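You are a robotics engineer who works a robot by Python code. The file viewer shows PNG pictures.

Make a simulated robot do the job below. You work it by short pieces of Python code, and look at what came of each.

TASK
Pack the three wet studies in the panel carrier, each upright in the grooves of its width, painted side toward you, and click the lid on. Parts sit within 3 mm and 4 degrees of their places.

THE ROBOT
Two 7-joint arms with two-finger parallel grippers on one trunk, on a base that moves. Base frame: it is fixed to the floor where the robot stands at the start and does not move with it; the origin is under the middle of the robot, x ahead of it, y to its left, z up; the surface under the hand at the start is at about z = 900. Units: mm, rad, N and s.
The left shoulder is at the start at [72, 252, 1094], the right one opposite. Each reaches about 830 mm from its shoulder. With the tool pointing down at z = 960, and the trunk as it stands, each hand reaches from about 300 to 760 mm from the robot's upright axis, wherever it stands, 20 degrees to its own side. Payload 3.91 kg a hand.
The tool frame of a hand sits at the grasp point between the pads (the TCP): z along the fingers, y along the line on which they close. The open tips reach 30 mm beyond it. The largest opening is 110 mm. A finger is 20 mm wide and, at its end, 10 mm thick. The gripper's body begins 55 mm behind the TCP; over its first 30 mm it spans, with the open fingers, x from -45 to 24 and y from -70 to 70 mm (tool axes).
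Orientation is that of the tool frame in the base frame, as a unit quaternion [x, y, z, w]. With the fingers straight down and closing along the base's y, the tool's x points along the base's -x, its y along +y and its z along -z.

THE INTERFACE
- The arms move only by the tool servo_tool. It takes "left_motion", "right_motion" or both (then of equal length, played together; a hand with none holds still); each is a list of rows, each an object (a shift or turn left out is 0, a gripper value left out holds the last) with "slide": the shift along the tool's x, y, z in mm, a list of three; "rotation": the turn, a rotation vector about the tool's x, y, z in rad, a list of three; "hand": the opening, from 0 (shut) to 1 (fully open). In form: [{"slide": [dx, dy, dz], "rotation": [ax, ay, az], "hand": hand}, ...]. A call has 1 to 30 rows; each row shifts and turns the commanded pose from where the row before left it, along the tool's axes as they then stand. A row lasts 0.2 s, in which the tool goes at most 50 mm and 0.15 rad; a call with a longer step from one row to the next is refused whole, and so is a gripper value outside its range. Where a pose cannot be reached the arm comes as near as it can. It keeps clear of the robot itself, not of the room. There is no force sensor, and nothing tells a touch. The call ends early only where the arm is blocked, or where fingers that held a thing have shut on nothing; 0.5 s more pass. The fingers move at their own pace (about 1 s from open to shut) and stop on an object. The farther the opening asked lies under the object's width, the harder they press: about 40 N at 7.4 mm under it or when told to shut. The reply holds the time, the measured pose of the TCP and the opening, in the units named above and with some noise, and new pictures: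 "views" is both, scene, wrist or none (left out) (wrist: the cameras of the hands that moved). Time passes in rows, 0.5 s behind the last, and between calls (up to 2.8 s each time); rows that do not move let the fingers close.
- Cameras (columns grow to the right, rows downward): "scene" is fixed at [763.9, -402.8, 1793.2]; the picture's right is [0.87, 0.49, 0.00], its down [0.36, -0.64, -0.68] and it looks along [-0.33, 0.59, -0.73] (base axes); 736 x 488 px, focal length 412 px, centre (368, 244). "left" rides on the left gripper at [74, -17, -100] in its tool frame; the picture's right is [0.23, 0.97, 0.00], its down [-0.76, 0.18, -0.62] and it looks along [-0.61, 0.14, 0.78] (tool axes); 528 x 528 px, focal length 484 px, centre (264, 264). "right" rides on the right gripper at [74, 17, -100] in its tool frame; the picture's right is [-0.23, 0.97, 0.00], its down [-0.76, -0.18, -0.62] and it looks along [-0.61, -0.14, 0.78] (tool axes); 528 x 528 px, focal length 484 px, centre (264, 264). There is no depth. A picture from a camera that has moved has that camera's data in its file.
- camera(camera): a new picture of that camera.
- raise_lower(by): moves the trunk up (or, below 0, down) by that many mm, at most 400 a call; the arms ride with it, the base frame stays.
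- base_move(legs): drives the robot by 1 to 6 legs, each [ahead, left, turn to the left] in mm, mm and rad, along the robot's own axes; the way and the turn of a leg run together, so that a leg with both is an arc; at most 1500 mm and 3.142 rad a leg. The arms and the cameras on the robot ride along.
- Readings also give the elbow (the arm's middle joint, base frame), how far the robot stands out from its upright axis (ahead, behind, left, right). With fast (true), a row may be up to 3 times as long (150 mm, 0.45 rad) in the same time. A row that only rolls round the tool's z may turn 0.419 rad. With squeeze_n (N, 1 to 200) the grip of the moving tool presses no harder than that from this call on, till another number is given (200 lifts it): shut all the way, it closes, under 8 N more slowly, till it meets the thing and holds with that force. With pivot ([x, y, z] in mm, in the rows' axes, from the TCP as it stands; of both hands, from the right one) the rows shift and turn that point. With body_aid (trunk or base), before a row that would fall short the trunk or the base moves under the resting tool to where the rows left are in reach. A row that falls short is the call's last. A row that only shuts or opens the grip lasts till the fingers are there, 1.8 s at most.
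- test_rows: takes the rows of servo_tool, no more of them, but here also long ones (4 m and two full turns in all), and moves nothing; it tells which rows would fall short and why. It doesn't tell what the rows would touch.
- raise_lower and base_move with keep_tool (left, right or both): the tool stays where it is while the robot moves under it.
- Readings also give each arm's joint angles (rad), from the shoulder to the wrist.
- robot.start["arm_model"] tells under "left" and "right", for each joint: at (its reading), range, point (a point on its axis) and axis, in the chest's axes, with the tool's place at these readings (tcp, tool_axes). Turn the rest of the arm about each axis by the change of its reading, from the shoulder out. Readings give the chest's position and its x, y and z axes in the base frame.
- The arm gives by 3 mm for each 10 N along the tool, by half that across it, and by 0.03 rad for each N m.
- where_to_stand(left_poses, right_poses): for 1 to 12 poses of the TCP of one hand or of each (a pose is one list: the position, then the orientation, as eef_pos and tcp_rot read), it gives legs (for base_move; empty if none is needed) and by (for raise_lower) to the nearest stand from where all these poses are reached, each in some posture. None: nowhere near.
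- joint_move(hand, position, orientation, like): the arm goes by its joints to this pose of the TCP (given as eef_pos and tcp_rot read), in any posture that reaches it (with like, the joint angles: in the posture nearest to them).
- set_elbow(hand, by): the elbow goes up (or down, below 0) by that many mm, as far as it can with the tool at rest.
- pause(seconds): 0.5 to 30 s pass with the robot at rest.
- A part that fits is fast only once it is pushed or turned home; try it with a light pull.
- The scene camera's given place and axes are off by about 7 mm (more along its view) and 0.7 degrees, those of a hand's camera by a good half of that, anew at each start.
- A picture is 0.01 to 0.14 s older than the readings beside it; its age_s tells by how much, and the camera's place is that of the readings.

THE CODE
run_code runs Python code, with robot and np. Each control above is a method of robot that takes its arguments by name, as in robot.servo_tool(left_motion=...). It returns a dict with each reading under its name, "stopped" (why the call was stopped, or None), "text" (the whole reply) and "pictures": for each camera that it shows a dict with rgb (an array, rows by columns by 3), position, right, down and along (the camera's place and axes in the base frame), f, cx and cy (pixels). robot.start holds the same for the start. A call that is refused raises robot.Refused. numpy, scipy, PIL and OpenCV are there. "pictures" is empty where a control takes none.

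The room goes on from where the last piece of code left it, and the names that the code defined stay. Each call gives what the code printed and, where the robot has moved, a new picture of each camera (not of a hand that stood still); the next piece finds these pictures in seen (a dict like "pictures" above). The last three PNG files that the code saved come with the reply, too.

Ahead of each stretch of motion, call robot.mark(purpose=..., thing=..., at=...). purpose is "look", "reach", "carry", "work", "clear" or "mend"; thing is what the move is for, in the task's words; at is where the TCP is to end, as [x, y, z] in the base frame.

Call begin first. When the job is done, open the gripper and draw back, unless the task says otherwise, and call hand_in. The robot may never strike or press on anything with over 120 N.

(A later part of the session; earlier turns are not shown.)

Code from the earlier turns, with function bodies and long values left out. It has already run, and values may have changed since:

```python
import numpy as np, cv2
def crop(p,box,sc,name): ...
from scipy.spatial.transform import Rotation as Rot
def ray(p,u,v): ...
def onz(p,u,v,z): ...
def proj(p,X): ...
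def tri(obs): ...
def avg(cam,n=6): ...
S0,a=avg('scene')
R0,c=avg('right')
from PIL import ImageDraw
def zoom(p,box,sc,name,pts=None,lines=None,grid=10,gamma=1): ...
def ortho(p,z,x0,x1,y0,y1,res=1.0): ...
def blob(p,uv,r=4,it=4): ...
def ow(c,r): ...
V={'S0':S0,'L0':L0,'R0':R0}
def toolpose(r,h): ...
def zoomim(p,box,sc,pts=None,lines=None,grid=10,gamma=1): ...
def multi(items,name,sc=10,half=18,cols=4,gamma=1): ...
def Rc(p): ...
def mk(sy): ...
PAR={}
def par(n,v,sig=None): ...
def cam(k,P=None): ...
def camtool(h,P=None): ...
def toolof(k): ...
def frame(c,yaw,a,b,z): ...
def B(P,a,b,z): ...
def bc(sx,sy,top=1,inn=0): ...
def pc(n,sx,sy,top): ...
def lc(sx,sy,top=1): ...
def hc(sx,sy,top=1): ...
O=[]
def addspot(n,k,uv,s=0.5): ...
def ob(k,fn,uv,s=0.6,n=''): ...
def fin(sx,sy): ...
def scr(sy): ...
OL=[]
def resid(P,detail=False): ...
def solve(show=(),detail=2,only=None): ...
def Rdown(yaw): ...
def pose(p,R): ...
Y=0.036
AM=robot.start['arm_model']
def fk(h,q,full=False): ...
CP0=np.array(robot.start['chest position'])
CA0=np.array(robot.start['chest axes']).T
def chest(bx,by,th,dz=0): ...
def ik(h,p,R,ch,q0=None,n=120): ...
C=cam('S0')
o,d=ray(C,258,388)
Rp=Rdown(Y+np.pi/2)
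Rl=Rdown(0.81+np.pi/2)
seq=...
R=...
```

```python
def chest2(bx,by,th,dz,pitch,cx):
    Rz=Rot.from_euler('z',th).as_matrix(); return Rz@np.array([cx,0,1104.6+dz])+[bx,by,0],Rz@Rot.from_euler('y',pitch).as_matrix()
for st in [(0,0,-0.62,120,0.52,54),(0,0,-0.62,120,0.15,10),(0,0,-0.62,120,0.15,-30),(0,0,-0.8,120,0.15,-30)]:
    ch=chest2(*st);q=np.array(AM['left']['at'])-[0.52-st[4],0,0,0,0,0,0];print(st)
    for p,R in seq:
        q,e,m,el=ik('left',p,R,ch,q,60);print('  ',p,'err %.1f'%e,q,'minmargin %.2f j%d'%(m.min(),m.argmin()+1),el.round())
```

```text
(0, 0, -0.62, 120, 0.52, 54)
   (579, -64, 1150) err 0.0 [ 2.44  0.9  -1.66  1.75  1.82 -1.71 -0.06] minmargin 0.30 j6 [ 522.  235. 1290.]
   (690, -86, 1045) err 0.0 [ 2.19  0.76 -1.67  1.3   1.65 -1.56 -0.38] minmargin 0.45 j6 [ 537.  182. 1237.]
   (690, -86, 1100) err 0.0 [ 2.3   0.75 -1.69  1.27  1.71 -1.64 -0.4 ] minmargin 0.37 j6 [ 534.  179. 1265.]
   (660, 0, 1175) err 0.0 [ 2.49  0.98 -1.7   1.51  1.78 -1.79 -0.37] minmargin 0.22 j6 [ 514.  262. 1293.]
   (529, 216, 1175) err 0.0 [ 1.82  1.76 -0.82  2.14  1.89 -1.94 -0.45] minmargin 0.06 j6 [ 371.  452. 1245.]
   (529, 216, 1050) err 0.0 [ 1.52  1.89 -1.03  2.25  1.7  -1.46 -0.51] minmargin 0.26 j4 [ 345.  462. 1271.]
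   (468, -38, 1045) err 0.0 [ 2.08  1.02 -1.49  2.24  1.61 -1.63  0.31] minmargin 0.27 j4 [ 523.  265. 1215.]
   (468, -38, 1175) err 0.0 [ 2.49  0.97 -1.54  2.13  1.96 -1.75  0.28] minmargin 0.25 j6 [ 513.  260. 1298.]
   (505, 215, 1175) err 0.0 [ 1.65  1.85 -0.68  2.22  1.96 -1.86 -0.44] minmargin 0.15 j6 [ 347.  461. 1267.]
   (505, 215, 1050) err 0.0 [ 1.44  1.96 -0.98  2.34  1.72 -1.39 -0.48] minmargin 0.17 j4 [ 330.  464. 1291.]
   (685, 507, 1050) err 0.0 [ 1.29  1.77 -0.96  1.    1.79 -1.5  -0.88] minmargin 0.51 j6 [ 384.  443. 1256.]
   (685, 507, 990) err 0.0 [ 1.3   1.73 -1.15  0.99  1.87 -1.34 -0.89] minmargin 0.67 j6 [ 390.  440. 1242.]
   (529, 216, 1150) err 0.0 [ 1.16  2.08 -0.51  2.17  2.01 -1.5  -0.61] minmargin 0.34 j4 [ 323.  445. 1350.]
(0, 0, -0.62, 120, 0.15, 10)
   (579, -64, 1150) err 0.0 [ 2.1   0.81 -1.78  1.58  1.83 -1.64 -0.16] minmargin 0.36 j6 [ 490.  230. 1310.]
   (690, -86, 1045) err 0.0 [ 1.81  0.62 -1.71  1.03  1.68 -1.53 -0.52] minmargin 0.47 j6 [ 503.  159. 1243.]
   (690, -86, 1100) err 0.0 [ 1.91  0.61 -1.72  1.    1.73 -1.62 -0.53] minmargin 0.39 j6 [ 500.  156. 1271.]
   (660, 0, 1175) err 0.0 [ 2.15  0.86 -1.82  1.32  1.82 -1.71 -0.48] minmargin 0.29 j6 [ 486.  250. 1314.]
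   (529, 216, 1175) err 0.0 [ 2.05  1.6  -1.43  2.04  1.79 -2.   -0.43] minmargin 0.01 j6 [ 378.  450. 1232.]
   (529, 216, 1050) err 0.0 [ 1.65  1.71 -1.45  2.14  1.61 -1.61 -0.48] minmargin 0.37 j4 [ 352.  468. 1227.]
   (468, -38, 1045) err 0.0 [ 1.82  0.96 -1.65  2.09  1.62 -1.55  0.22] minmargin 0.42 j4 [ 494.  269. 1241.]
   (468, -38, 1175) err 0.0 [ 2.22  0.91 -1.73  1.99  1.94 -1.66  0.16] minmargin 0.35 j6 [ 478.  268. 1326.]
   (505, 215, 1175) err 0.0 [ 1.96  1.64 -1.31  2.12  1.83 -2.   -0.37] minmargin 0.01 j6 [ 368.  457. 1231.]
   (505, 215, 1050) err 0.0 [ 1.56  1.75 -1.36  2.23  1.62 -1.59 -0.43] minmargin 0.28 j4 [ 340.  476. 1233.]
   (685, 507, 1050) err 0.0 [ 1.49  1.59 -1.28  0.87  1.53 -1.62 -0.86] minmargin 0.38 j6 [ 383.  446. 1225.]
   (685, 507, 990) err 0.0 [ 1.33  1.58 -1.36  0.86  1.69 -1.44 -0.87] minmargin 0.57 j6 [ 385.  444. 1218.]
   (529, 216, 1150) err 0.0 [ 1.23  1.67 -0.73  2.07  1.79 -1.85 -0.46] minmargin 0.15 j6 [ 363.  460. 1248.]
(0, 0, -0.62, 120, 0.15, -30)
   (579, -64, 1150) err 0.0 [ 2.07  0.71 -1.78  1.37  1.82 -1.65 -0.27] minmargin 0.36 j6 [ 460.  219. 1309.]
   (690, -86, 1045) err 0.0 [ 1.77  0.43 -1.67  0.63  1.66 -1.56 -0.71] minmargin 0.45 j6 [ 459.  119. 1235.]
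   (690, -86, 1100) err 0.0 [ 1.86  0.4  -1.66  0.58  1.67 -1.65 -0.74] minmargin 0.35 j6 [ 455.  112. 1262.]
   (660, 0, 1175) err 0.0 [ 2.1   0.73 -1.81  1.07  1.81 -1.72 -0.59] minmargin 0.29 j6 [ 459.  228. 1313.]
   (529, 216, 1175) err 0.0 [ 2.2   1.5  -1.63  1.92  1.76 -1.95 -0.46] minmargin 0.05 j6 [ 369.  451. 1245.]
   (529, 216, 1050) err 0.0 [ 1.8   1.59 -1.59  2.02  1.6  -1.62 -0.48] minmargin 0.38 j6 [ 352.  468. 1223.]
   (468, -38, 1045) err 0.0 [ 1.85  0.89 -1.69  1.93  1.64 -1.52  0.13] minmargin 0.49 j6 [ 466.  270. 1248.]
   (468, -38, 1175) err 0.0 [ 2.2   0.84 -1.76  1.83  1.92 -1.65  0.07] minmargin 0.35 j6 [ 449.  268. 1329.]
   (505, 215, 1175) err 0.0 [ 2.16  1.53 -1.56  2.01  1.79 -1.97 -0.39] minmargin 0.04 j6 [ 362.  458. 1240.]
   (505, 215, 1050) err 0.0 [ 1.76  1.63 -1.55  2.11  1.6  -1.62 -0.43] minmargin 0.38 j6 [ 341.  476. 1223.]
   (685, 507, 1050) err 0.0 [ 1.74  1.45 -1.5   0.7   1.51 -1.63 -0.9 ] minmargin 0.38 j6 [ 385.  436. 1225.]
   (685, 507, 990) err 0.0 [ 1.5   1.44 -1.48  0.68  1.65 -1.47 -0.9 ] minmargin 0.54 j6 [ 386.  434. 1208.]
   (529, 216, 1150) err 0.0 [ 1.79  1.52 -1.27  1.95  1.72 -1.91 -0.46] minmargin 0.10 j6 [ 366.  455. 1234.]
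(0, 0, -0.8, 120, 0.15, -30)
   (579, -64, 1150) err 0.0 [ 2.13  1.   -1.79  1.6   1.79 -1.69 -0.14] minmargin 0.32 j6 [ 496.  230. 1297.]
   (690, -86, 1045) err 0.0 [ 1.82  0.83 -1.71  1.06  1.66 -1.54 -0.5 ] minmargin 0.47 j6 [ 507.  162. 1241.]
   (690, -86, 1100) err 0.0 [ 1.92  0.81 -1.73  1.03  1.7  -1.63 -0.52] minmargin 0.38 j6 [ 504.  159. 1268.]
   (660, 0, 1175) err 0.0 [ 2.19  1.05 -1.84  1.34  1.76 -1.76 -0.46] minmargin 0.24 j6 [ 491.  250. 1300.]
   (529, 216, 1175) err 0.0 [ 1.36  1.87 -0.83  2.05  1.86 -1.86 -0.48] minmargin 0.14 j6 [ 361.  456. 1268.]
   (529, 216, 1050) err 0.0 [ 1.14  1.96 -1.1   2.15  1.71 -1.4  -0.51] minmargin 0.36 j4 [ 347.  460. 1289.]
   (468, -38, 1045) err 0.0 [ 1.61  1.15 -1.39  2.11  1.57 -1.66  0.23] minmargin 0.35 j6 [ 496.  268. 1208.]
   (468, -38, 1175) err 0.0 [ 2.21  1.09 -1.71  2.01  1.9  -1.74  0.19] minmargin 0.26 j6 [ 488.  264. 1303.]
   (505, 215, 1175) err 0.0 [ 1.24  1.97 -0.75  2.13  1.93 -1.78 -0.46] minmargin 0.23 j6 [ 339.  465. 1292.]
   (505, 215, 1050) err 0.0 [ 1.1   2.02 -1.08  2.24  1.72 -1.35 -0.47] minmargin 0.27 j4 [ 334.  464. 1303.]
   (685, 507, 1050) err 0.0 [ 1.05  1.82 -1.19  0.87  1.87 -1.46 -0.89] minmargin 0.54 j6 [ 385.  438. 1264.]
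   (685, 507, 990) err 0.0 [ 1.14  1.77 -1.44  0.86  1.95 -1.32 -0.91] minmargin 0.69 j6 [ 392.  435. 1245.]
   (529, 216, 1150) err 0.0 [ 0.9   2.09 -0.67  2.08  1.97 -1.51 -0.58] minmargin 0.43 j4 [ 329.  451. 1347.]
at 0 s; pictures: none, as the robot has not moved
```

```python
R=Rdown(np.pi)
for dy in (150,225,300,375,-300,-450):
    r=robot.where_to_stand(left_poses=[pose((640,252+dy+80*np.sign(dy),1100),R)],right_poses=[pose((640,-252+dy+80*np.sign(dy),1100),R)]);print(dy,r['legs'],r['by'])
np.seterr(divide='ignore')
seqR=[((579,-64,1150),Rp),((579,-64,1045),Rp),((560,30,1165),Rp),((529,216,1165),Rp),((529,216,1050),Rp),((690,-86,1045),Rp),((690,-86,1100),Rp),((660,0,1165),Rp),((555,216,1165),Rp),((555,216,1050),Rp),((468,-38,1045),Rp),((468,-38,1165),Rp),((505,215,1165),Rp),((505,215,1050),Rp)]
seqL=[((560,480,1180),Rp),((685,507,1050),Rl),((685,507,990),Rl),((640,420,1140),Rl),((529,216,1150),Rp),((529,216,1090),Rp)]
for st in [(60,110,0.035),(0,0,0.55)]:
    ch=chest(*st);print(st)
    for h,sq in (('right',seqR),('left',seqL)):
        q=None
        for p,R in sq:
            q,e,m,el=ik(h,p,R,ch,q,60);print('  ',h,p,'err %.1f'%e,q,'minmargin %.2f j%d'%(m.min(),m.argmin()+1),el.round())
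        if st[2]>.3: break
```

```text
150 None None
225 None None
300 None None
375 None None
-300 [[0.0, -375.0, 0.0]] 0.0
-450 [[150.0, -750.0, 0.0]] 0.0
(60, 110, 0.035)
   right (579, -64, 1150) err 0.0 [ 2.67  0.6  -1.67  1.51 -1.11  1.82 -0.63] minmargin 0.18 j6 [ 393. -293. 1250.]
   right (579, -64, 1045) err 0.0 [ 2.48  0.68 -1.68  1.71 -1.26  1.67 -0.55] minmargin 0.34 j6 [ 405. -316. 1196.]
   right (560, 30, 1165) err 0.0 [ 2.68  0.39 -1.62  1.44 -1.05  1.8  -0.47] minmargin 0.20 j6 [ 411. -227. 1269.]
   right (529, 216, 1165) err 0.0 [ 2.68 -0.13 -1.58  1.03 -1.02  1.79 -0.36] minmargin 0.22 j6 [ 411.  -57. 1274.]
   right (529, 216, 1050) err 0.0 [ 2.49 -0.05 -1.62  1.3  -1.18  1.6  -0.22] minmargin 0.35 j2 [ 445.  -80. 1218.]
   right (690, -86, 1045) err 0.0 [ 2.44  0.48 -1.75  1.15 -1.28  1.68 -0.92] minmargin 0.33 j6 [ 437. -257. 1194.]
   right (690, -86, 1100) err 0.0 [ 2.54  0.43 -1.78  1.04 -1.21  1.75 -0.97] minmargin 0.25 j6 [ 431. -241. 1224.]
   right (660, 0, 1165) err 0.0 [ 2.65  0.24 -1.78  0.94 -1.09  1.83 -0.86] minmargin 0.18 j6 [ 426. -179. 1263.]
   right (555, 216, 1165) err 0.0 [ 2.67 -0.18 -1.63  0.88 -1.03  1.8  -0.47] minmargin 0.20 j6 [ 409.  -42. 1269.]
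   right (555, 216, 1050) err 0.0 [ 2.48 -0.08 -1.65  1.18 -1.18  1.62 -0.31] minmargin 0.32 j2 [ 445.  -71. 1215.]
   right (468, -38, 1045) err 0.0 [ 2.49  0.75 -1.56  2.1  -1.18  1.66 -0.2 ] minmargin 0.35 j6 [ 391. -334. 1197.]
   right (468, -38, 1165) err 0.0 [ 2.69  0.67 -1.48  1.86 -0.97  1.85 -0.27] minmargin 0.16 j6 [ 376. -315. 1254.]
   right (505, 215, 1165) err 0.0 [ 2.68 -0.09 -1.54  1.14 -1.02  1.78 -0.27] minmargin 0.23 j6 [ 412.  -69. 1277.]
   right (505, 215, 1050) err 0.0 [ 2.49 -0.03 -1.6   1.4  -1.18  1.6  -0.14] minmargin 0.37 j2 [ 446.  -87. 1221.]
   left (560, 480, 1180) err 0.0 [ 2.75  0.85 -1.72  1.39  1.95 -1.98 -0.98] minmargin 0.03 j6 [ 309.  602. 1238.]
   left (685, 507, 1050) err 0.0 [ 2.43  0.65 -1.75  0.94  1.77 -1.74 -0.51] minmargin 0.26 j6 [ 385.  552. 1181.]
   left (685, 507, 990) err 0.0 [ 2.31  0.7  -1.71  1.03  1.71 -1.66 -0.47] minmargin 0.35 j6 [ 384.  566. 1149.]
   left (640, 420, 1140) err 0.0 [ 2.62  0.61 -1.75  1.14  1.91 -1.85 -0.25] minmargin 0.15 j6 [ 372.  539. 1234.]
   left (529, 216, 1150) err 0.0 [ 2.63  0.41 -1.55  1.56  2.07 -1.8  -0.35] minmargin 0.21 j6 [ 392.  480. 1256.]
   left (529, 216, 1090) err 0.0 [ 2.53  0.45 -1.57  1.69  1.98 -1.71 -0.3 ] minmargin 0.30 j6 [ 402.  492. 1226.]
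(0, 0, 0.55)
   right (579, -64, 1150) err 0.0 [ 2.72  1.03 -1.65  1.68 -1.18  1.98 -0.33] minmargin 0.03 j6 [ 472. -321. 1208.]
   right (579, -64, 1045) err 0.0 [ 2.49  1.14 -1.63  1.88 -1.32  1.8  -0.29] minmargin 0.20 j6 [ 475. -344. 1157.]
   right (560, 30, 1165) err 0.0 [ 2.72  0.78 -1.67  1.57 -1.12  1.9  -0.21] minmargin 0.10 j6 [ 484. -247. 1242.]
   right (529, 216, 1165) err 0.0 [ 2.66  0.24 -1.73  1.09 -1.07  1.81 -0.19] minmargin 0.20 j6 [ 458.  -71. 1268.]
   right (529, 216, 1050) err 0.0 [ 2.47  0.34 -1.71  1.35 -1.22  1.64 -0.06] minmargin 0.37 j6 [ 494.  -89. 1210.]
   right (690, -86, 1045) err 0.0 [ 2.49  1.03 -1.72  1.42 -1.4   1.78 -0.66] minmargin 0.22 j6 [ 490. -311. 1165.]
   right (690, -86, 1100) err 0.0 [ 2.6   0.97 -1.75  1.32 -1.35  1.87 -0.7 ] minmargin 0.14 j6 [ 488. -298. 1193.]
   right (660, 0, 1165) err 0.0 [ 2.71  0.73 -1.8   1.19 -1.21  1.91 -0.58] minmargin 0.10 j6 [ 487. -230. 1243.]
   right (555, 216, 1165) err 0.0 [ 2.65  0.21 -1.76  0.97 -1.08  1.82 -0.29] minmargin 0.19 j6 [ 456.  -62. 1265.]
   right (555, 216, 1050) err 0.0 [ 2.47  0.33 -1.73  1.25 -1.23  1.64 -0.15] minmargin 0.36 j6 [ 493.  -85. 1208.]
   right (468, -38, 1045) err 0.0 [ 2.49  1.12 -1.53  2.22 -1.19  1.77  0.09] minmargin 0.23 j6 [ 478. -338. 1162.]
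   right (468, -38, 1165) err 0.0 [ 2.72  0.99 -1.47  1.97 -0.97  1.98  0.07] minmargin 0.03 j6 [ 471. -314. 1218.]
   right (505, 215, 1165) err 0.0 [ 2.67  0.26 -1.69  1.18 -1.07  1.8  -0.1 ] minmargin 0.20 j6 [ 460.  -78. 1270.]
   right (505, 215, 1050) err 0.0 [ 2.48  0.35 -1.69  1.44 -1.22  1.63  0.02] minmargin 0.38 j6 [ 494.  -92. 1212.]
at 0 s; pictures: scene
```

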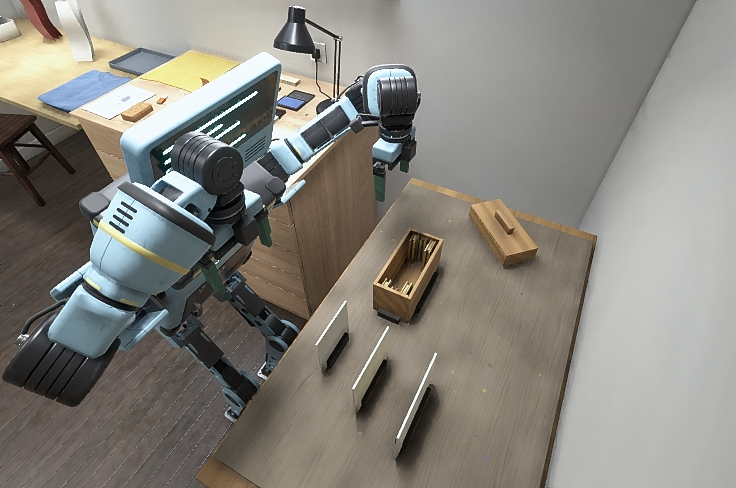

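```python
robot.mark(purpose='reach',thing='wet studies (step to the stand that reaches studies, carrier and lid)',at=[404,17,1263])
r=robot.base_move(legs=[[54,98,0.07]])
print(r['text'])
```

```text
t: 1.9
left_eef_pos: [469.6, 408.7, 1201.9]
left_tcp_rot: [-0.034, 0.999, 0.0, 0.0]
left_width: 109.9
left_joint angles: [2.789, 0.848, -1.583, 1.67, 2.112, -2.011, 0.942]
left_elbow: [273.8, 597.5, 1247.6]
right_eef_pos: [404.2, 15.7, 1261.8]
right_tcp_rot: [-0.035, 0.999, 0.0, 0.001]
right_width: 110.0
right_joint angles: [2.806, 0.469, -1.297, 1.676, -0.805, 2.009, -1.663]
right_elbow: [376.8, -254.8, 1305.2]
trunk travel left (down, up): [-359.0, 156.0]
robot x, y, heading: [48.8, 98.0, 0.069]
stands out: [491.0, 304.0, 551.0, 447.0]
chest position: [103.8, 105.3, 1105.3]
chest axes: [[0.8626, 0.0586, -0.5025], [-0.0681, 0.9977, -0.0005], [0.5013, 0.0347, 0.8646]]
at 2 s; pictures: scene, right, left
```

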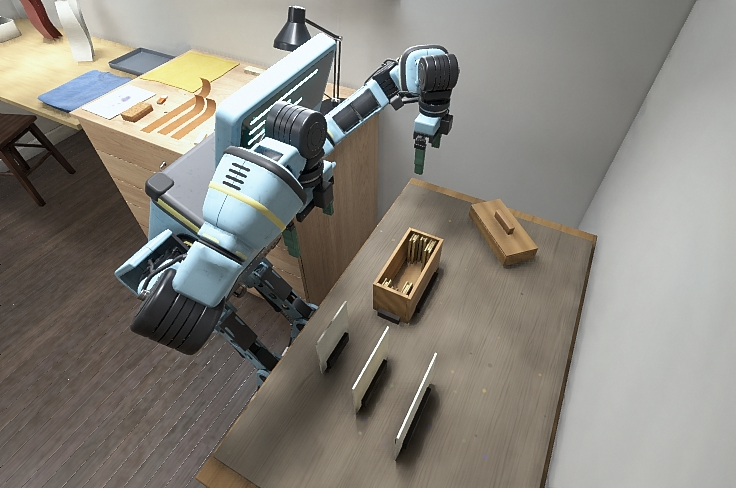

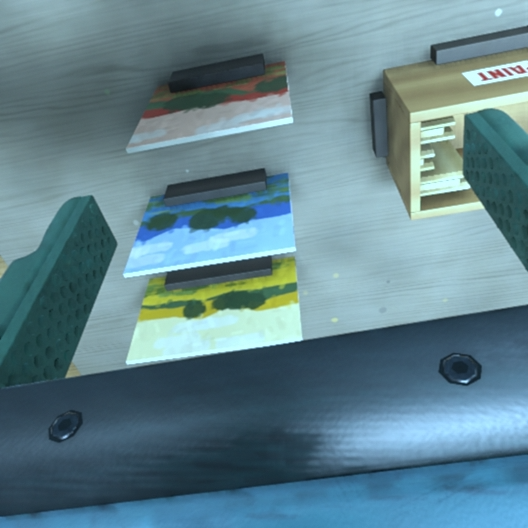

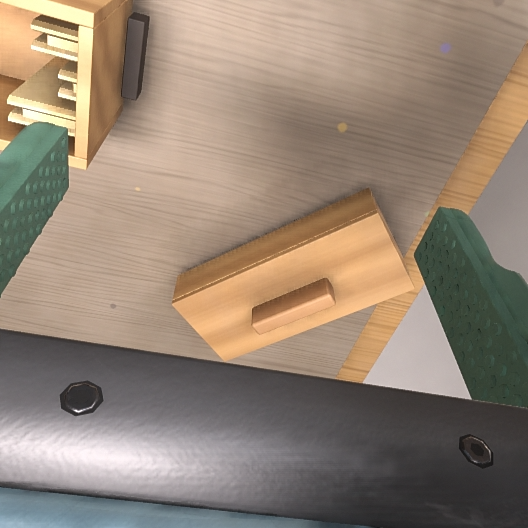

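```python
def snap(name,n=5):
    c={'S':'scene','L':'left','R':'right'}[name[0]]
    V[name],_=avg(c,n)
    if name[0]!='S':
        par('v'+name,np.zeros(6),[.25,.25,.25,.0007,.0007,.0007])
        t,R=toolof(name); print(name,'tool',t,'x',R[:,0].round(4).tolist(),'z',R[:,2].round(4).tolist())
    return V[name]
for k in ('L0','R0'): par('v'+k,np.zeros(6),[.25,.25,.25,.0007,.0007,.0007])
L1=snap('L1');R1=snap('R1')
def loop(fs): return [f(PAR) for f in fs+fs[:1]]
SQ=[(-1,-1),(-1,1),(1,1),(1,-1)]
def model(parts=('box','p1','p2','p3','lid')):
    L=[]
    if 'box' in parts:
        L+=[loop([bc(a,b) for a,b in SQ]),loop([bc(a,b,1,1) for a,b in SQ]),loop([bc(a,b,0) for a,b in SQ])]
    for n in ('p1','p2','p3'):
        if n in parts: L+=[loop([pc(n,a,b,1) for a,b in SQ]),loop([pc(n,-1,-1,1),pc(n,-1,-1,0),pc(n,-1,1,0),pc(n,-1,1,1)])]
    if 'lid' in parts: L+=[loop([lc(a,b) for a,b in SQ]),loop([hc(a,b) for a,b in SQ])]
    return L
def spots(): return [n for n in PAR if n[0]=='s' and n[1:].isdigit()]
def over(k,name,box=(0,0,528,410),sc=2.5,parts=('box','p1','p2','p3','lid'),extra=[],grid=20,gamma=1):
    c=cam(k); ok=lambda l:((np.atleast_2d(l)-c['position'])@c['along']>10).all()
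    im=zoomim(c,box,sc,lines=[proj(c,np.array(l)) for l in model(parts)+extra if ok(np.array(l))],grid=grid,gamma=gamma);d=ImageDraw.Draw(im)
    for n in spots():
        X=np.r_[PAR[n],PAR['zt']]
        if ok(X):
            x,y=(proj(c,X)-box[:2])*sc; d.ellipse([x-2,y-2,x+2,y+2],outline=(255,0,0)); d.text((x+8,y+4),n,fill=(255,0,0))
    im.save(name)
over('L1','a.png');over('R1','b.png')
zoom(R1,(395,100,495,230),10,'c.png')
```

```text
L1 tool [ 469.32  407.82 1203.04] x [-0.9977, -0.0671, 0.0017] z [-0.0016, -0.0019, -1.0]
R1 tool [ 402.99   15.79 1261.88] x [-0.9976, -0.069, 0.001] z [-0.0012, 0.0027, -1.0]
at 2 s; pictures: a.png, b.png, c.png
```

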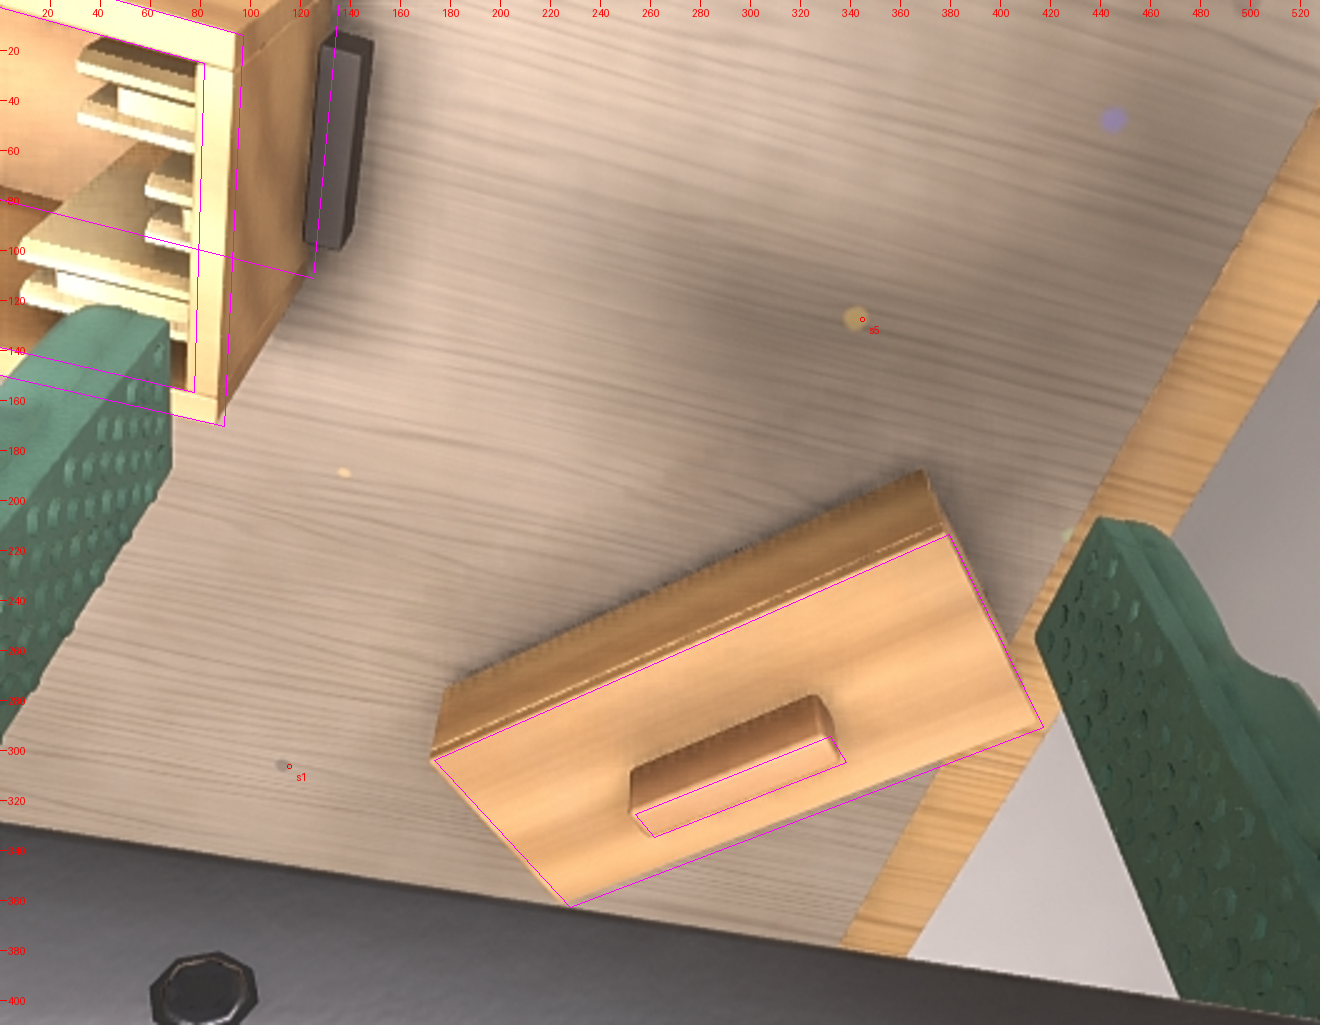

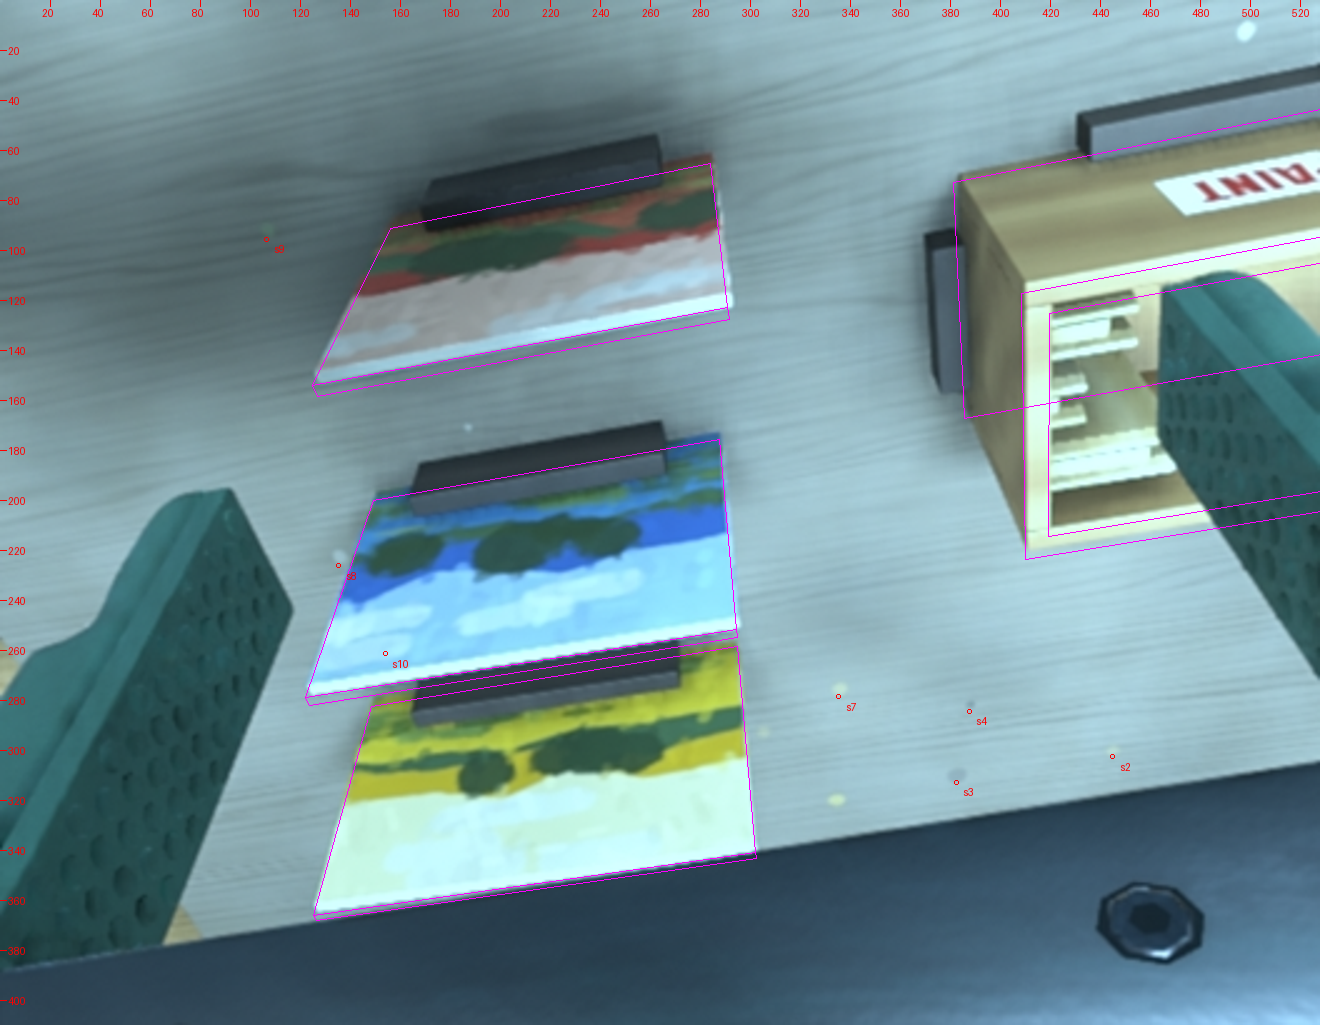

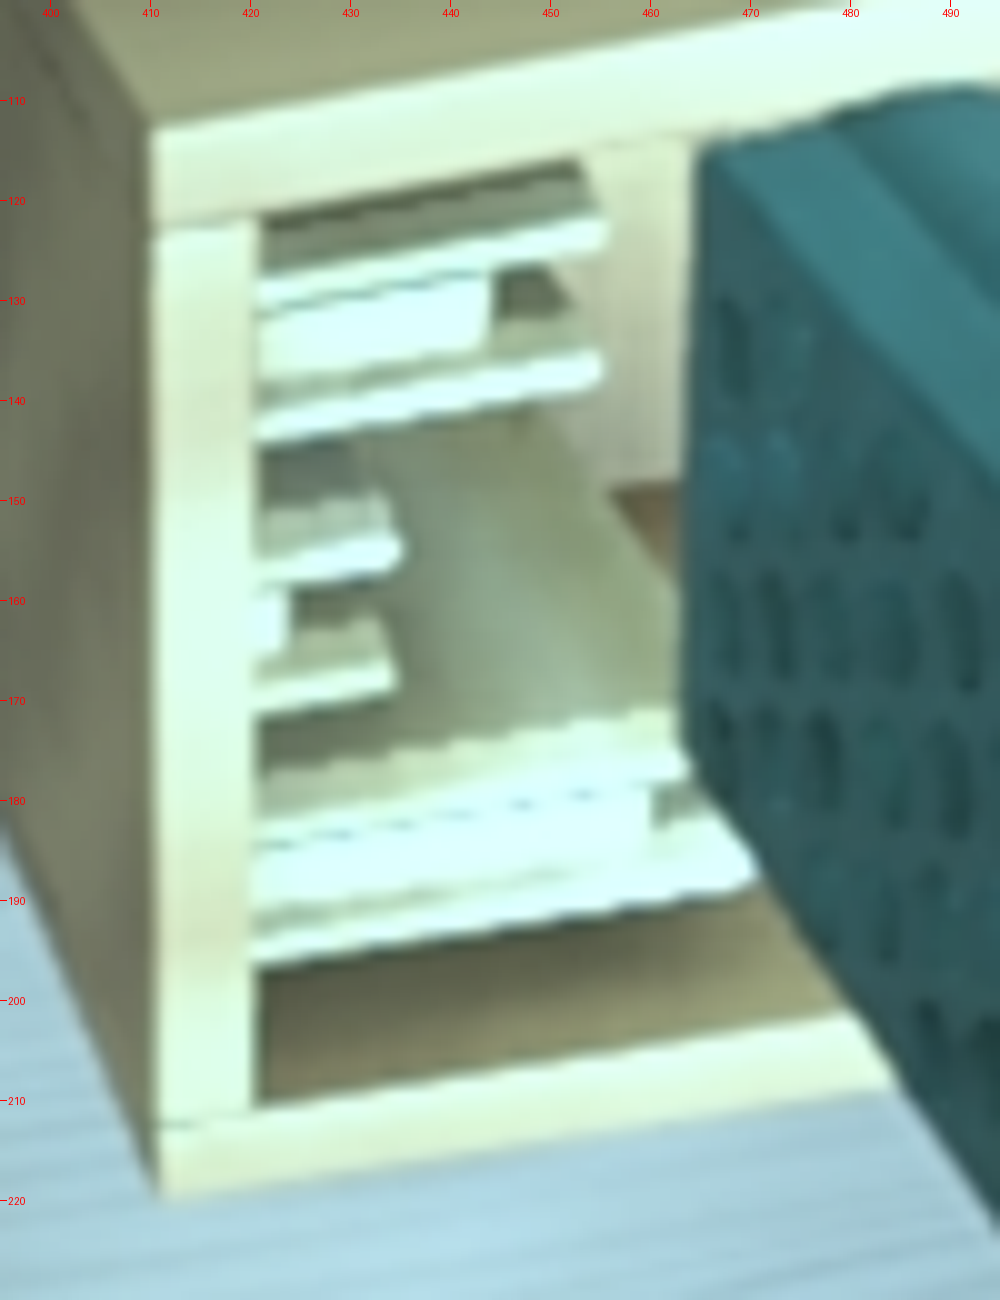

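```python
with np.printoptions(precision=4):
    for i in range(2):
        q=robot.camera(camera='right');p=q['pictures']['right'];print(list(q.keys()),p['position'],p['along'],p['right'],p['age_s'])
    print(seen['right']['position'],seen['right']['along'])
    for k in ('L0','R0'): t,R=toolof(k);print(k,t,R[:,0],R[:,2])
    for h in ('left','right'):
        t,T=fk(h,r[h+'_joint angles']);A=np.array(r['chest axes']).T;print(h,A@t+r['chest position'],(A@T)[:,0],(A@T)[:,2])
VS=[.6,.6,.6,.0018,.0018,.0018]
for k in ('L0','R0','L1','R1'): par('v'+k,np.zeros(6),VS)
def sp_(n,k,uv,r=4,s=0.4):
    u,m=blob(V[k],uv,r); addspot(n,k,u,s); 
    if np.abs(u-uv).max()>1.5 or m<15: print('check',n,k,uv,u,round(m))
for n,k,uv,rr in [('s5','L1',(342,127.5),8),('s1','L1',(113,306),5),('s11','L1',(137.5,189),5),('s12','L1',(445,47.5),8),
 ('s7','R1',(335.5,275.5),5),('s4','R1',(387.5,281.5),4),('s3','R1',(382.5,310),6),('s9','R1',(106,92),4),('s13','R1',(498,12),6),('s13','L0',(159,5),7),('s14','R1',(334.5,320),5),('s15','R1',(187,170.5),3),('s15','R0',(325.5,197.2),2.5)]: sp_(n,k,uv,rr)
for n in ('s11','s14'):
    sp_(n,'S0',proj(cam('S0'),np.r_[PAR[n]*0+onz(cam([o for o in O if o[4]==n][0][0]),*[o for o in O if o[4]==n][0][2],PAR['zt'][0])[:2],PAR['zt']]),3)
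new=[('R1',bc(-1,-1),(409.8,113)),('R1',bc(1,-1),(410.8,220)),('R1',bc(-1,-1,1,1),(420.7,121.3)),('R1',bc(1,-1,1,1),(420.3,211)),('R1',bc(-1,-1,0),(383,69.5)),
('L1',bc(1,1),(86.8,169.3)),('L1',bc(-1,1),(94,12.7)),('L1',bc(-1,1,1,1),(78.5,24)),('L1',bc(1,1,1,1),(74.8,156))]
newp=[('R1',pc('p1',1,-1,1),(127,153.3)),('R1',pc('p1',1,1,1),(293.2,122.7)),('R1',pc('p1',-1,1,0),(284.3,61.2)),('R1',pc('p2',-1,1,0),(288,172.8)),('R1',pc('p2',-1,-1,0),(150.2,196.3)),('R1',pc('p2',1,-1,1),(124,277.7)),('R1',pc('p2',1,1,1),(296,251)),('R1',pc('p3',1,-1,1),(126.8,364.3)),('R1',pc('p3',1,1,1),(302.5,339.7))]
newl=[('L1',lc(-1,-1),(172,303)),('L1',lc(1,-1),(226.5,362)),('L1',lc(1,1),(414.5,289)),('L1',lc(-1,1),(378,212.5))]
multi([(V[k],*uv) for k,f,uv in new+newp+newl],'a.png',sc=9,half=11,cols=6)
```

```text
['stopped', 'text', 'taken', 'pictures'] [ 328.4   27.6 1362.2] [ 0.6154 -0.0977 -0.7822] [0.1597 0.9872 0.0025] 0.036
['stopped', 'text', 'taken', 'pictures'] [ 328.4   27.6 1362.2] [ 0.6154 -0.0977 -0.7822] [0.1597 0.9872 0.0025] 0.036
[ 328.4   27.6 1362.2] [ 0.6154 -0.0977 -0.7822]
L0 [ 439.5063  278.455  1203.4672] [-1.     -0.0008  0.0018] [-0.0018 -0.0001 -1.    ]
R0 [ 348.5083 -109.8809 1263.0503] [-1.     -0.0013 -0.0019] [ 0.0019 -0.0008 -1.    ]
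left [ 468.6229  408.2317 1204.1424] [-0.9978 -0.0672  0.0008] [-0.0008  0.0005 -1.0001]
right [ 404.3198   15.2757 1262.5319] [-0.9977 -0.0683 -0.0017] [ 0.0017  0.     -1.    ]
check s9 R1 (106, 92) [106.46  91.88] 13
check s14 S0 [482.14 389.24] [484.36 390.73] 52
at 2 s; pictures: a.png
```

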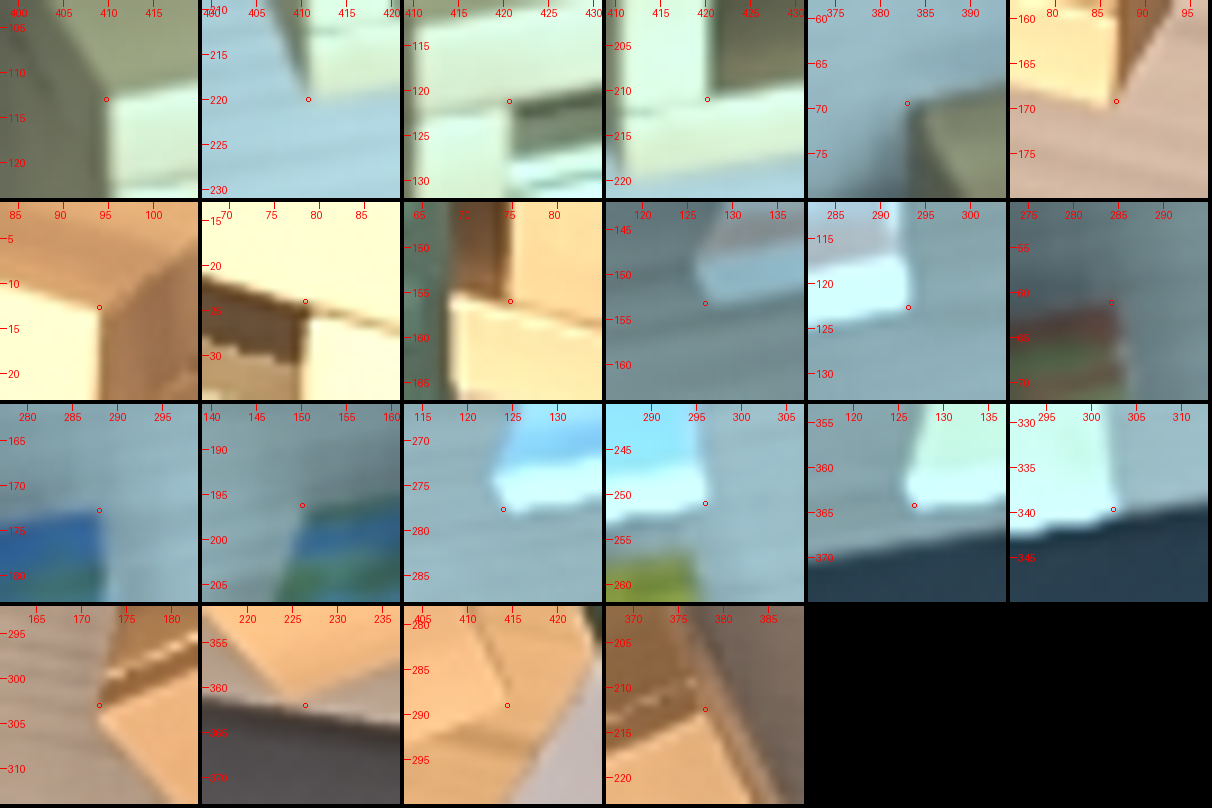

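```python
newl=[('L1',lc(-1,-1),(171.9,304)),('L1',lc(1,-1),(225.3,361.5)),('L1',lc(1,1),(414.5,289)),('L1',lc(-1,1),(378,212.5))]
for k,f,uv in new: ob(k,f,uv,0.5,'box')
for k,f,uv in newp: ob(k,f,uv,0.6,'pan')
for k,f,uv in newl: ob(k,f,uv,0.6,'lid')
SHOW=['cS','cL','cR','zt','box','boxd','p1','p2','p3','pt','lid','lidd','hd','fin']
solve(SHOW+['vL0','vR0','vL1','vR1'])
zoom(L1,(0,0,110,140),9,'a.png',gamma=2)
zoom(R1,(405,110,485,210),12,'b.png',gamma=3)
```

```text
cost 27.106115827674692 278 111
cS [ 2.501  2.594  6.212 -0.007 -0.008  0.   ] +- [2.726 2.736 2.941 0.002 0.003 0.002]
cL [ 1.661 -1.255  3.019  0.003  0.003  0.001] +- [0.321 0.679 1.055 0.002 0.002 0.002]
cR [-3.61   1.776  2.846 -0.001  0.002  0.001] +- [0.27  0.669 1.055 0.002 0.002 0.002]
zt [910.345] +- [1.752]
box [527.92  215.21    0.034] +- [0.984 0.562 0.002]
boxd [ 47.875 104.755 103.844   7.8  ] +- [0.218 0.281 0.665 0.147]
p1 [466.024 -37.511   0.032  60.113 130.518] +- [0.941 0.655 0.004 0.27  1.091]
p2 [576.922 -63.797   0.032  75.274 130.74 ] +- [1.214 0.765 0.004 0.322 0.815]
p3 [687.775 -85.345   0.041  90.568 129.63 ] +- [1.601 0.928 0.005 0.467 0.893]
pt [1.665] +- [0.28]
lid [683.472 504.569   0.809] +- [1.75  1.481 0.004]
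lidd [ 48.023 104.362  50.594] +- [0.441 0.553 1.173]
hd [ 6.982 39.403 75.17 ] +- [0.824 0.738 1.192]
fin [ 9.43  55.024 29.508] +- [0.13  0.29  0.933]
vL0 [-0.193 -0.295  0.006  0.    -0.001  0.   ] +- [0.499 0.504 0.466 0.001 0.001 0.001]
vR0 [ 0.114 -0.627 -0.173  0.002  0.001 -0.   ] +- [0.552 0.622 0.539 0.002 0.001 0.001]
vL1 [ 0.295  0.066  0.006 -0.     0.001  0.   ] +- [0.558 0.514 0.501 0.001 0.002 0.001]
vR1 [-0.181  0.935  0.226 -0.002 -0.001 -0.001] +- [0.516 0.616 0.483 0.002 0.001 0.001]
at 2 s; pictures: a.png, b.png
```

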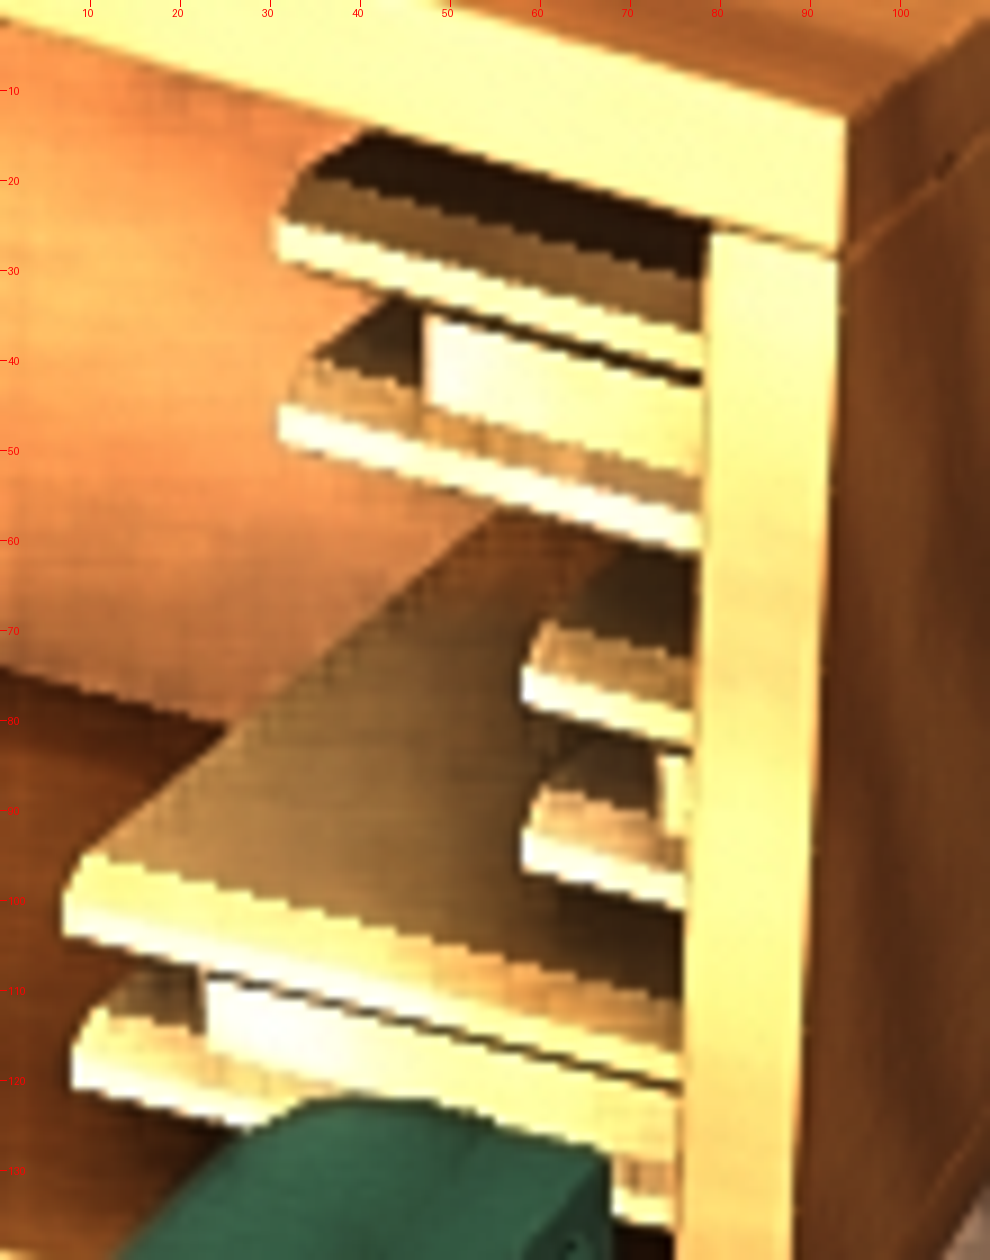

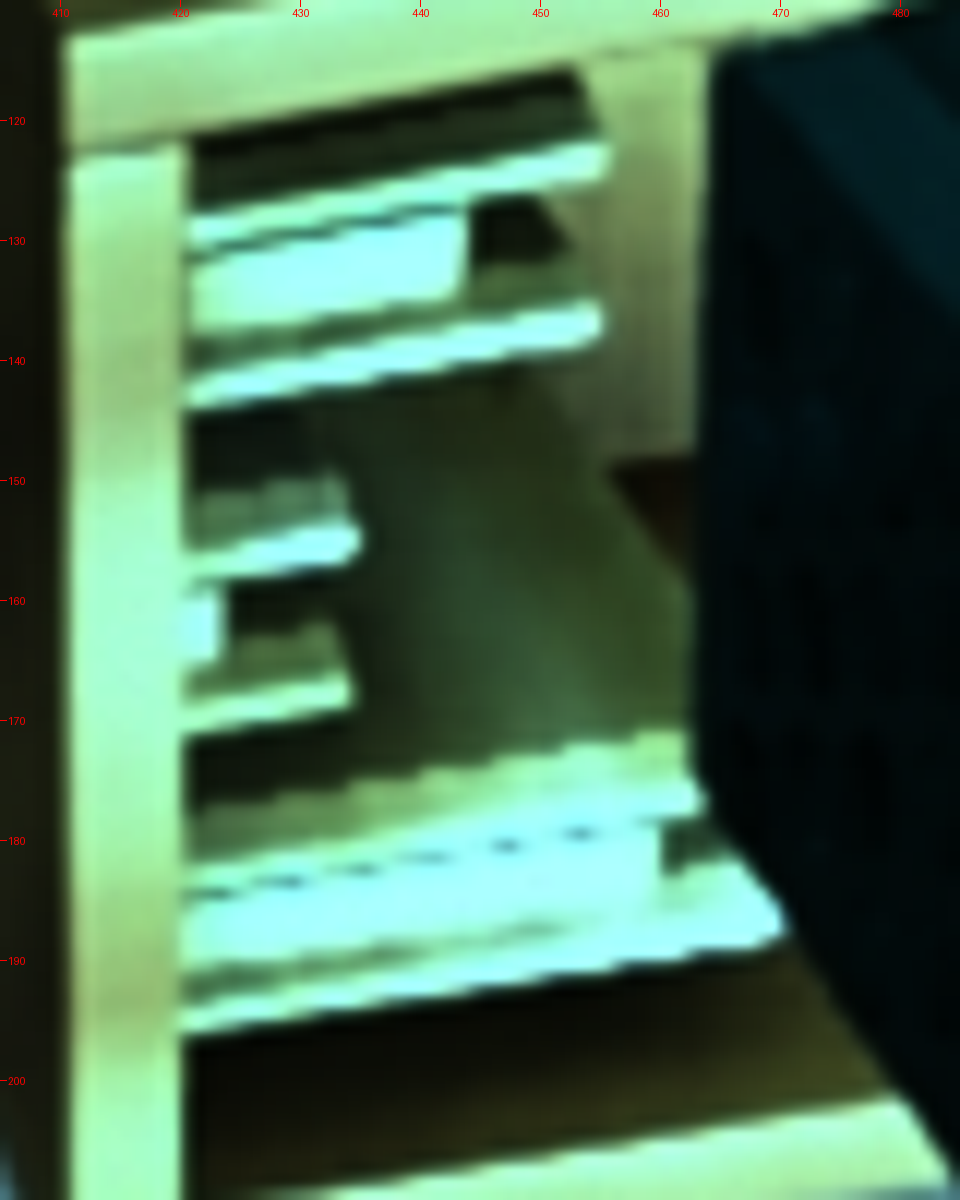

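```python
par('ga',[-24,0,24]);par('gr',[69,84,54]);par('gf',[5.5,8,98,97]);par('gb',[3,8,92])  # flare inner/outer half gap, their z ; groove half gap, depth, block top z
def ft(i,e,sd,out): return lambda P:B(P,P['ga'][i]+sd*P['gf'][out],e*P['gr'][i],P['gf'][2+out])
def gk(i,e,sd,back): return lambda P:B(P,P['ga'][i]+sd*P['gb'][0],e*(P['gr'][i]+back*P['gb'][1]),P['gb'][2])
G=[('L1',ft(0,1,-1,1),(30.4,23.7)),('L1',ft(0,1,-1,0),(30.7,28.7)),('L1',ft(0,1,1,0),(30.9,44.5)),('L1',ft(0,1,1,1),(31.1,48.8)),
('L1',ft(1,1,-1,1),(58,73.5)),('L1',ft(1,1,-1,0),(58,78)),('L1',ft(1,1,1,0),(58,92.3)),('L1',ft(1,1,1,1),(58.3,96.3)),
('L1',ft(2,1,-1,1),(7,99.3)),('L1',ft(2,1,-1,0),(7,103.6)),('L1',ft(2,1,1,0),(8,117)),('L1',ft(2,1,1,1),(8.2,120.8)),
('L1',gk(0,1,1,0),(34.2,39.3)),('L1',gk(1,1,1,0),(61,87.2)),('L1',gk(2,1,1,0),(11,111.7)),
('L0',ft(0,1,1,1),(243.8,157)),('L0',ft(1,1,1,1),(259.2,192.8)),('L0',ft(2,1,1,1),(211.7,214.2)),('L0',ft(0,1,-1,0),(247,141.7)),('L0',ft(1,1,-1,0),(262.4,178)),('L0',ft(2,1,-1,0),(213.9,200.7)),
('R1',ft(0,-1,1,1),(455.2,138.2)),('R1',ft(1,-1,1,1),(434.4,168.8)),('R1',ft(0,-1,-1,0),(455.8,124.7)),('R1',ft(1,-1,-1,0),(435.2,156.3)),('R1',ft(0,-1,-1,1),(455.3,121.3)),('R1',gk(1,-1,1,0),(432.7,162))]
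for k,f,uv in G: ob(k,f,uv,0.5,'groove')
par('bz',[91],3)
def bk(i,e,sd): return lambda P:B(P,P['ga'][i]+sd*P['gb'][0],e*(P['gr'][i]+P['gb'][1]),P['bz'][0])
for k,i,e,uv in [('L1',0,1,(47.2,40)),('L1',1,1,(73.2,88)),('L1',2,1,(22.7,112)),('R1',0,-1,(444,130)),('R1',1,-1,(423.8,162)),('R1',2,-1,(460,181)),('L0',0,1,(258.4,149)),('L0',1,1,(273.3,185)),('L0',2,1,(224.6,206))]:
    OL.append((k,bk(i,e,-1),bk(i,e,1),np.array([uv]),0.5,'block'))
par('flo',[8],5)
ob('L0',lambda P:B(P,P['boxd'][0]-P['boxd'][3],0,P['flo'][0]),(0,0),1e6)
O.pop()
OL.append(('L0',lambda P:B(P,P['boxd'][0]-P['boxd'][3],-50,P['flo'][0]),lambda P:B(P,P['boxd'][0]-P['boxd'][3],50,P['flo'][0]),np.array([(200,165),(218,168.2),(90,145)]),0.6,'floor'))
OL.append(('L1',OL[-1][1],OL[-1][2],np.array([(1,74.3),(24,80.3)]),0.6,'floor'))
SHOW=['cL','cR','zt','box','boxd','p1','p2','p3','pt','ga','gr','gf','gb','bz','flo']
solve(SHOW)
```

```text
cost 32.04587951256738 348 126
cL [ 1.708 -1.217  3.025  0.003  0.003  0.001] +- [0.317 0.675 1.055 0.002 0.002 0.002]
cR [-3.65   1.789  2.854 -0.001  0.002  0.001] +- [0.268 0.668 1.055 0.002 0.002 0.002]
zt [910.597] +- [1.741]
box [527.786 215.203   0.034] +- [0.973 0.555 0.002]
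boxd [ 47.855 104.695 103.726   7.798] +- [0.217 0.277 0.648 0.148]
p1 [465.905 -37.447   0.032  60.078 130.442] +- [0.933 0.654 0.004 0.269 1.088]
p2 [576.732 -63.698   0.032  75.222 130.659] +- [1.202 0.762 0.004 0.32  0.812]
p3 [687.517 -85.219   0.041  90.501 129.533] +- [1.586 0.923 0.005 0.465 0.89 ]
pt [1.663] +- [0.279]
ga [-23.853   0.221  24.227] +- [0.303 0.327 0.378]
gr [68.576 83.618 53.495] +- [0.251 0.258 0.265]
gf [ 4.368  6.952 95.269 95.098] +- [0.112 0.11  0.815 0.808]
gb [ 2.918  8.35  90.133] +- [0.248 0.206 0.899]
bz [93.58] +- [0.912]
flo [7.534] +- [0.85]
at 2 s; pictures: none, as the robot has not moved
```

```python
from scipy.spatial.transform import Slerp
from scipy.interpolate import BSpline
CMD={'left':(np.array([469.1,408.2,1203.3]),Rdown(np.pi+0.0678)),'right':(np.array([404.0,15.6,1262.4]),Rdown(np.pi+0.0688))}
HAND={'left':1.0,'right':1.0}
LOG=[]
def curve(pts):
    pts=np.array(pts,float);k=min(2,len(pts)-1);n=len(pts)
    t=np.r_[[0]*k,np.linspace(0,1,n-k+1),[1]*k];c=BSpline(t,pts,k)(np.linspace(0,1,400))
    return c,np.r_[0,np.cumsum(np.linalg.norm(np.diff(c,axis=0),axis=1))]
def ease(n,a=0.3,b=0.3):
    x=(np.arange(n)+.5)/n; w=np.minimum(1,np.minimum(x/max(a,1e-6),(1-x)/max(b,1e-6))); return np.cumsum(w)/w.sum()
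def plan(h,ctrl,R1=None,n=10,hand=None,rs=(0,1),hs=(0,1),a=.3,b=.3,start=None):
    p0,R0_=(start or CMD[h])[:2];h0=start[2] if start else HAND[h]
    R1=R0_ if R1 is None else R1
    c,s=curve([p0]+list(ctrl));sl=Slerp([0,1],Rot.from_matrix([R0_,R1]));out=[]
    for u in ease(n,a,b):
        p=np.array([np.interp(u*s[-1],s,c[:,j]) for j in range(3)])
        f=lambda r:float(np.clip((u-r[0])/(r[1]-r[0]),0,1))
        out.append((p,sl(f(rs)).as_matrix(),h0 if hand is None else h0+(hand-h0)*f(hs)))
    return out
def rows(h,poses):
    p,R=CMD[h];hh=HAND[h];out=[]
    for q,Q,g in poses:
        d={'slide':[float(v) for v in R.T@(q-p)],'rotation':[float(v) for v in Rot.from_matrix(R.T@Q).as_rotvec()]}
        if abs(g-hh)>1e-9: d['hand']=float(np.clip(g,0,1)); hh=g
        out.append(d);p,R=q,Q
    return out
def test(**kw): print(robot.test_rows(**{h+'_motion':rows(h,ps) for h,ps in kw.items()})['text'])
def go(opts={},**kw):
    global r
    r=robot.servo_tool(**{h+'_motion':rows(h,ps) for h,ps in kw.items()},**opts)
    print('t',r['t'],'stopped:',r['stopped'],'chest',r.get('chest position'))
    for h,ps in kw.items():
        CMD[h]=ps[-1][:2];HAND[h]=ps[-1][2]
        t,R=toolpose(r,h);tf,T=fk(h,r[h+'_joint angles']);A=np.array(r['chest axes']).T
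        print(h,'cmd',CMD[h][0],'meas-cmd',t-CMD[h][0],'rot mrad',1000*Rot.from_matrix(R@CMD[h][1].T).as_rotvec(),'| fk',A@tf+r['chest position']-CMD[h][0],1000*Rot.from_matrix(A@T@CMD[h][1].T).as_rotvec(),'w',r[h+'_width'],'q',r[h+'_joint angles'])
    LOG.append((dict(CMD),r))
    return r
def snap(name,n=5):
    c={'S':'scene','L':'left','R':'right'}[name[0]]
    V[name],_=avg(c,n)
    if name[0]!='S':
        par('v'+name,np.zeros(6),VS); V[name]['cmd']=CMD[c]; V[name]['r']=r
        t,R=toolof(name); print(name,'camtool-cmd',t-CMD[c][0],1000*Rot.from_matrix(R@CMD[c][1].T).as_rotvec())
    return V[name]
Y=0.034;Rp=Rdown(Y+np.pi/2)
pr=plan('right',[(575,-8,1155)],Rp,n=16,hand=0.42,hs=(0.1,.9),a=.25,b=.25)
pl=plan('left',[(545,480,1165)],Rdown(np.radians(113)),n=16,a=.25,b=.25)
test(right=pr,left=pl)
print(max(np.linalg.norm(x['rotation']) for x in rows('right',pr)))
test(right=[pr[-1]]+[(np.array(p,float),Rp,.4) for p in [(577,-64,1050),(577,-64,1100),(504,214,1180),(504,214,1058),(504,214,1120),(688,-85,1120),(688,-85,1050),(688,-85,1110),(528,215,1190),(528,215,1058),(528,215,1120),(466,-37,1120),(466,-37,1050),(466,-37,1180),(552,216,1200),(552,216,1058)]])
```

```text
every row is in reach
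0.13379969389957486
right hand would fall short: row 16 (row 16: the arm would meet the robot's body; short by 7.0 mm and 0.0 rad; another posture of the arm reaches the last pose; with body_aid the robot looks for a place from which the rows are in reach)
at 2 s; pictures: scene
```

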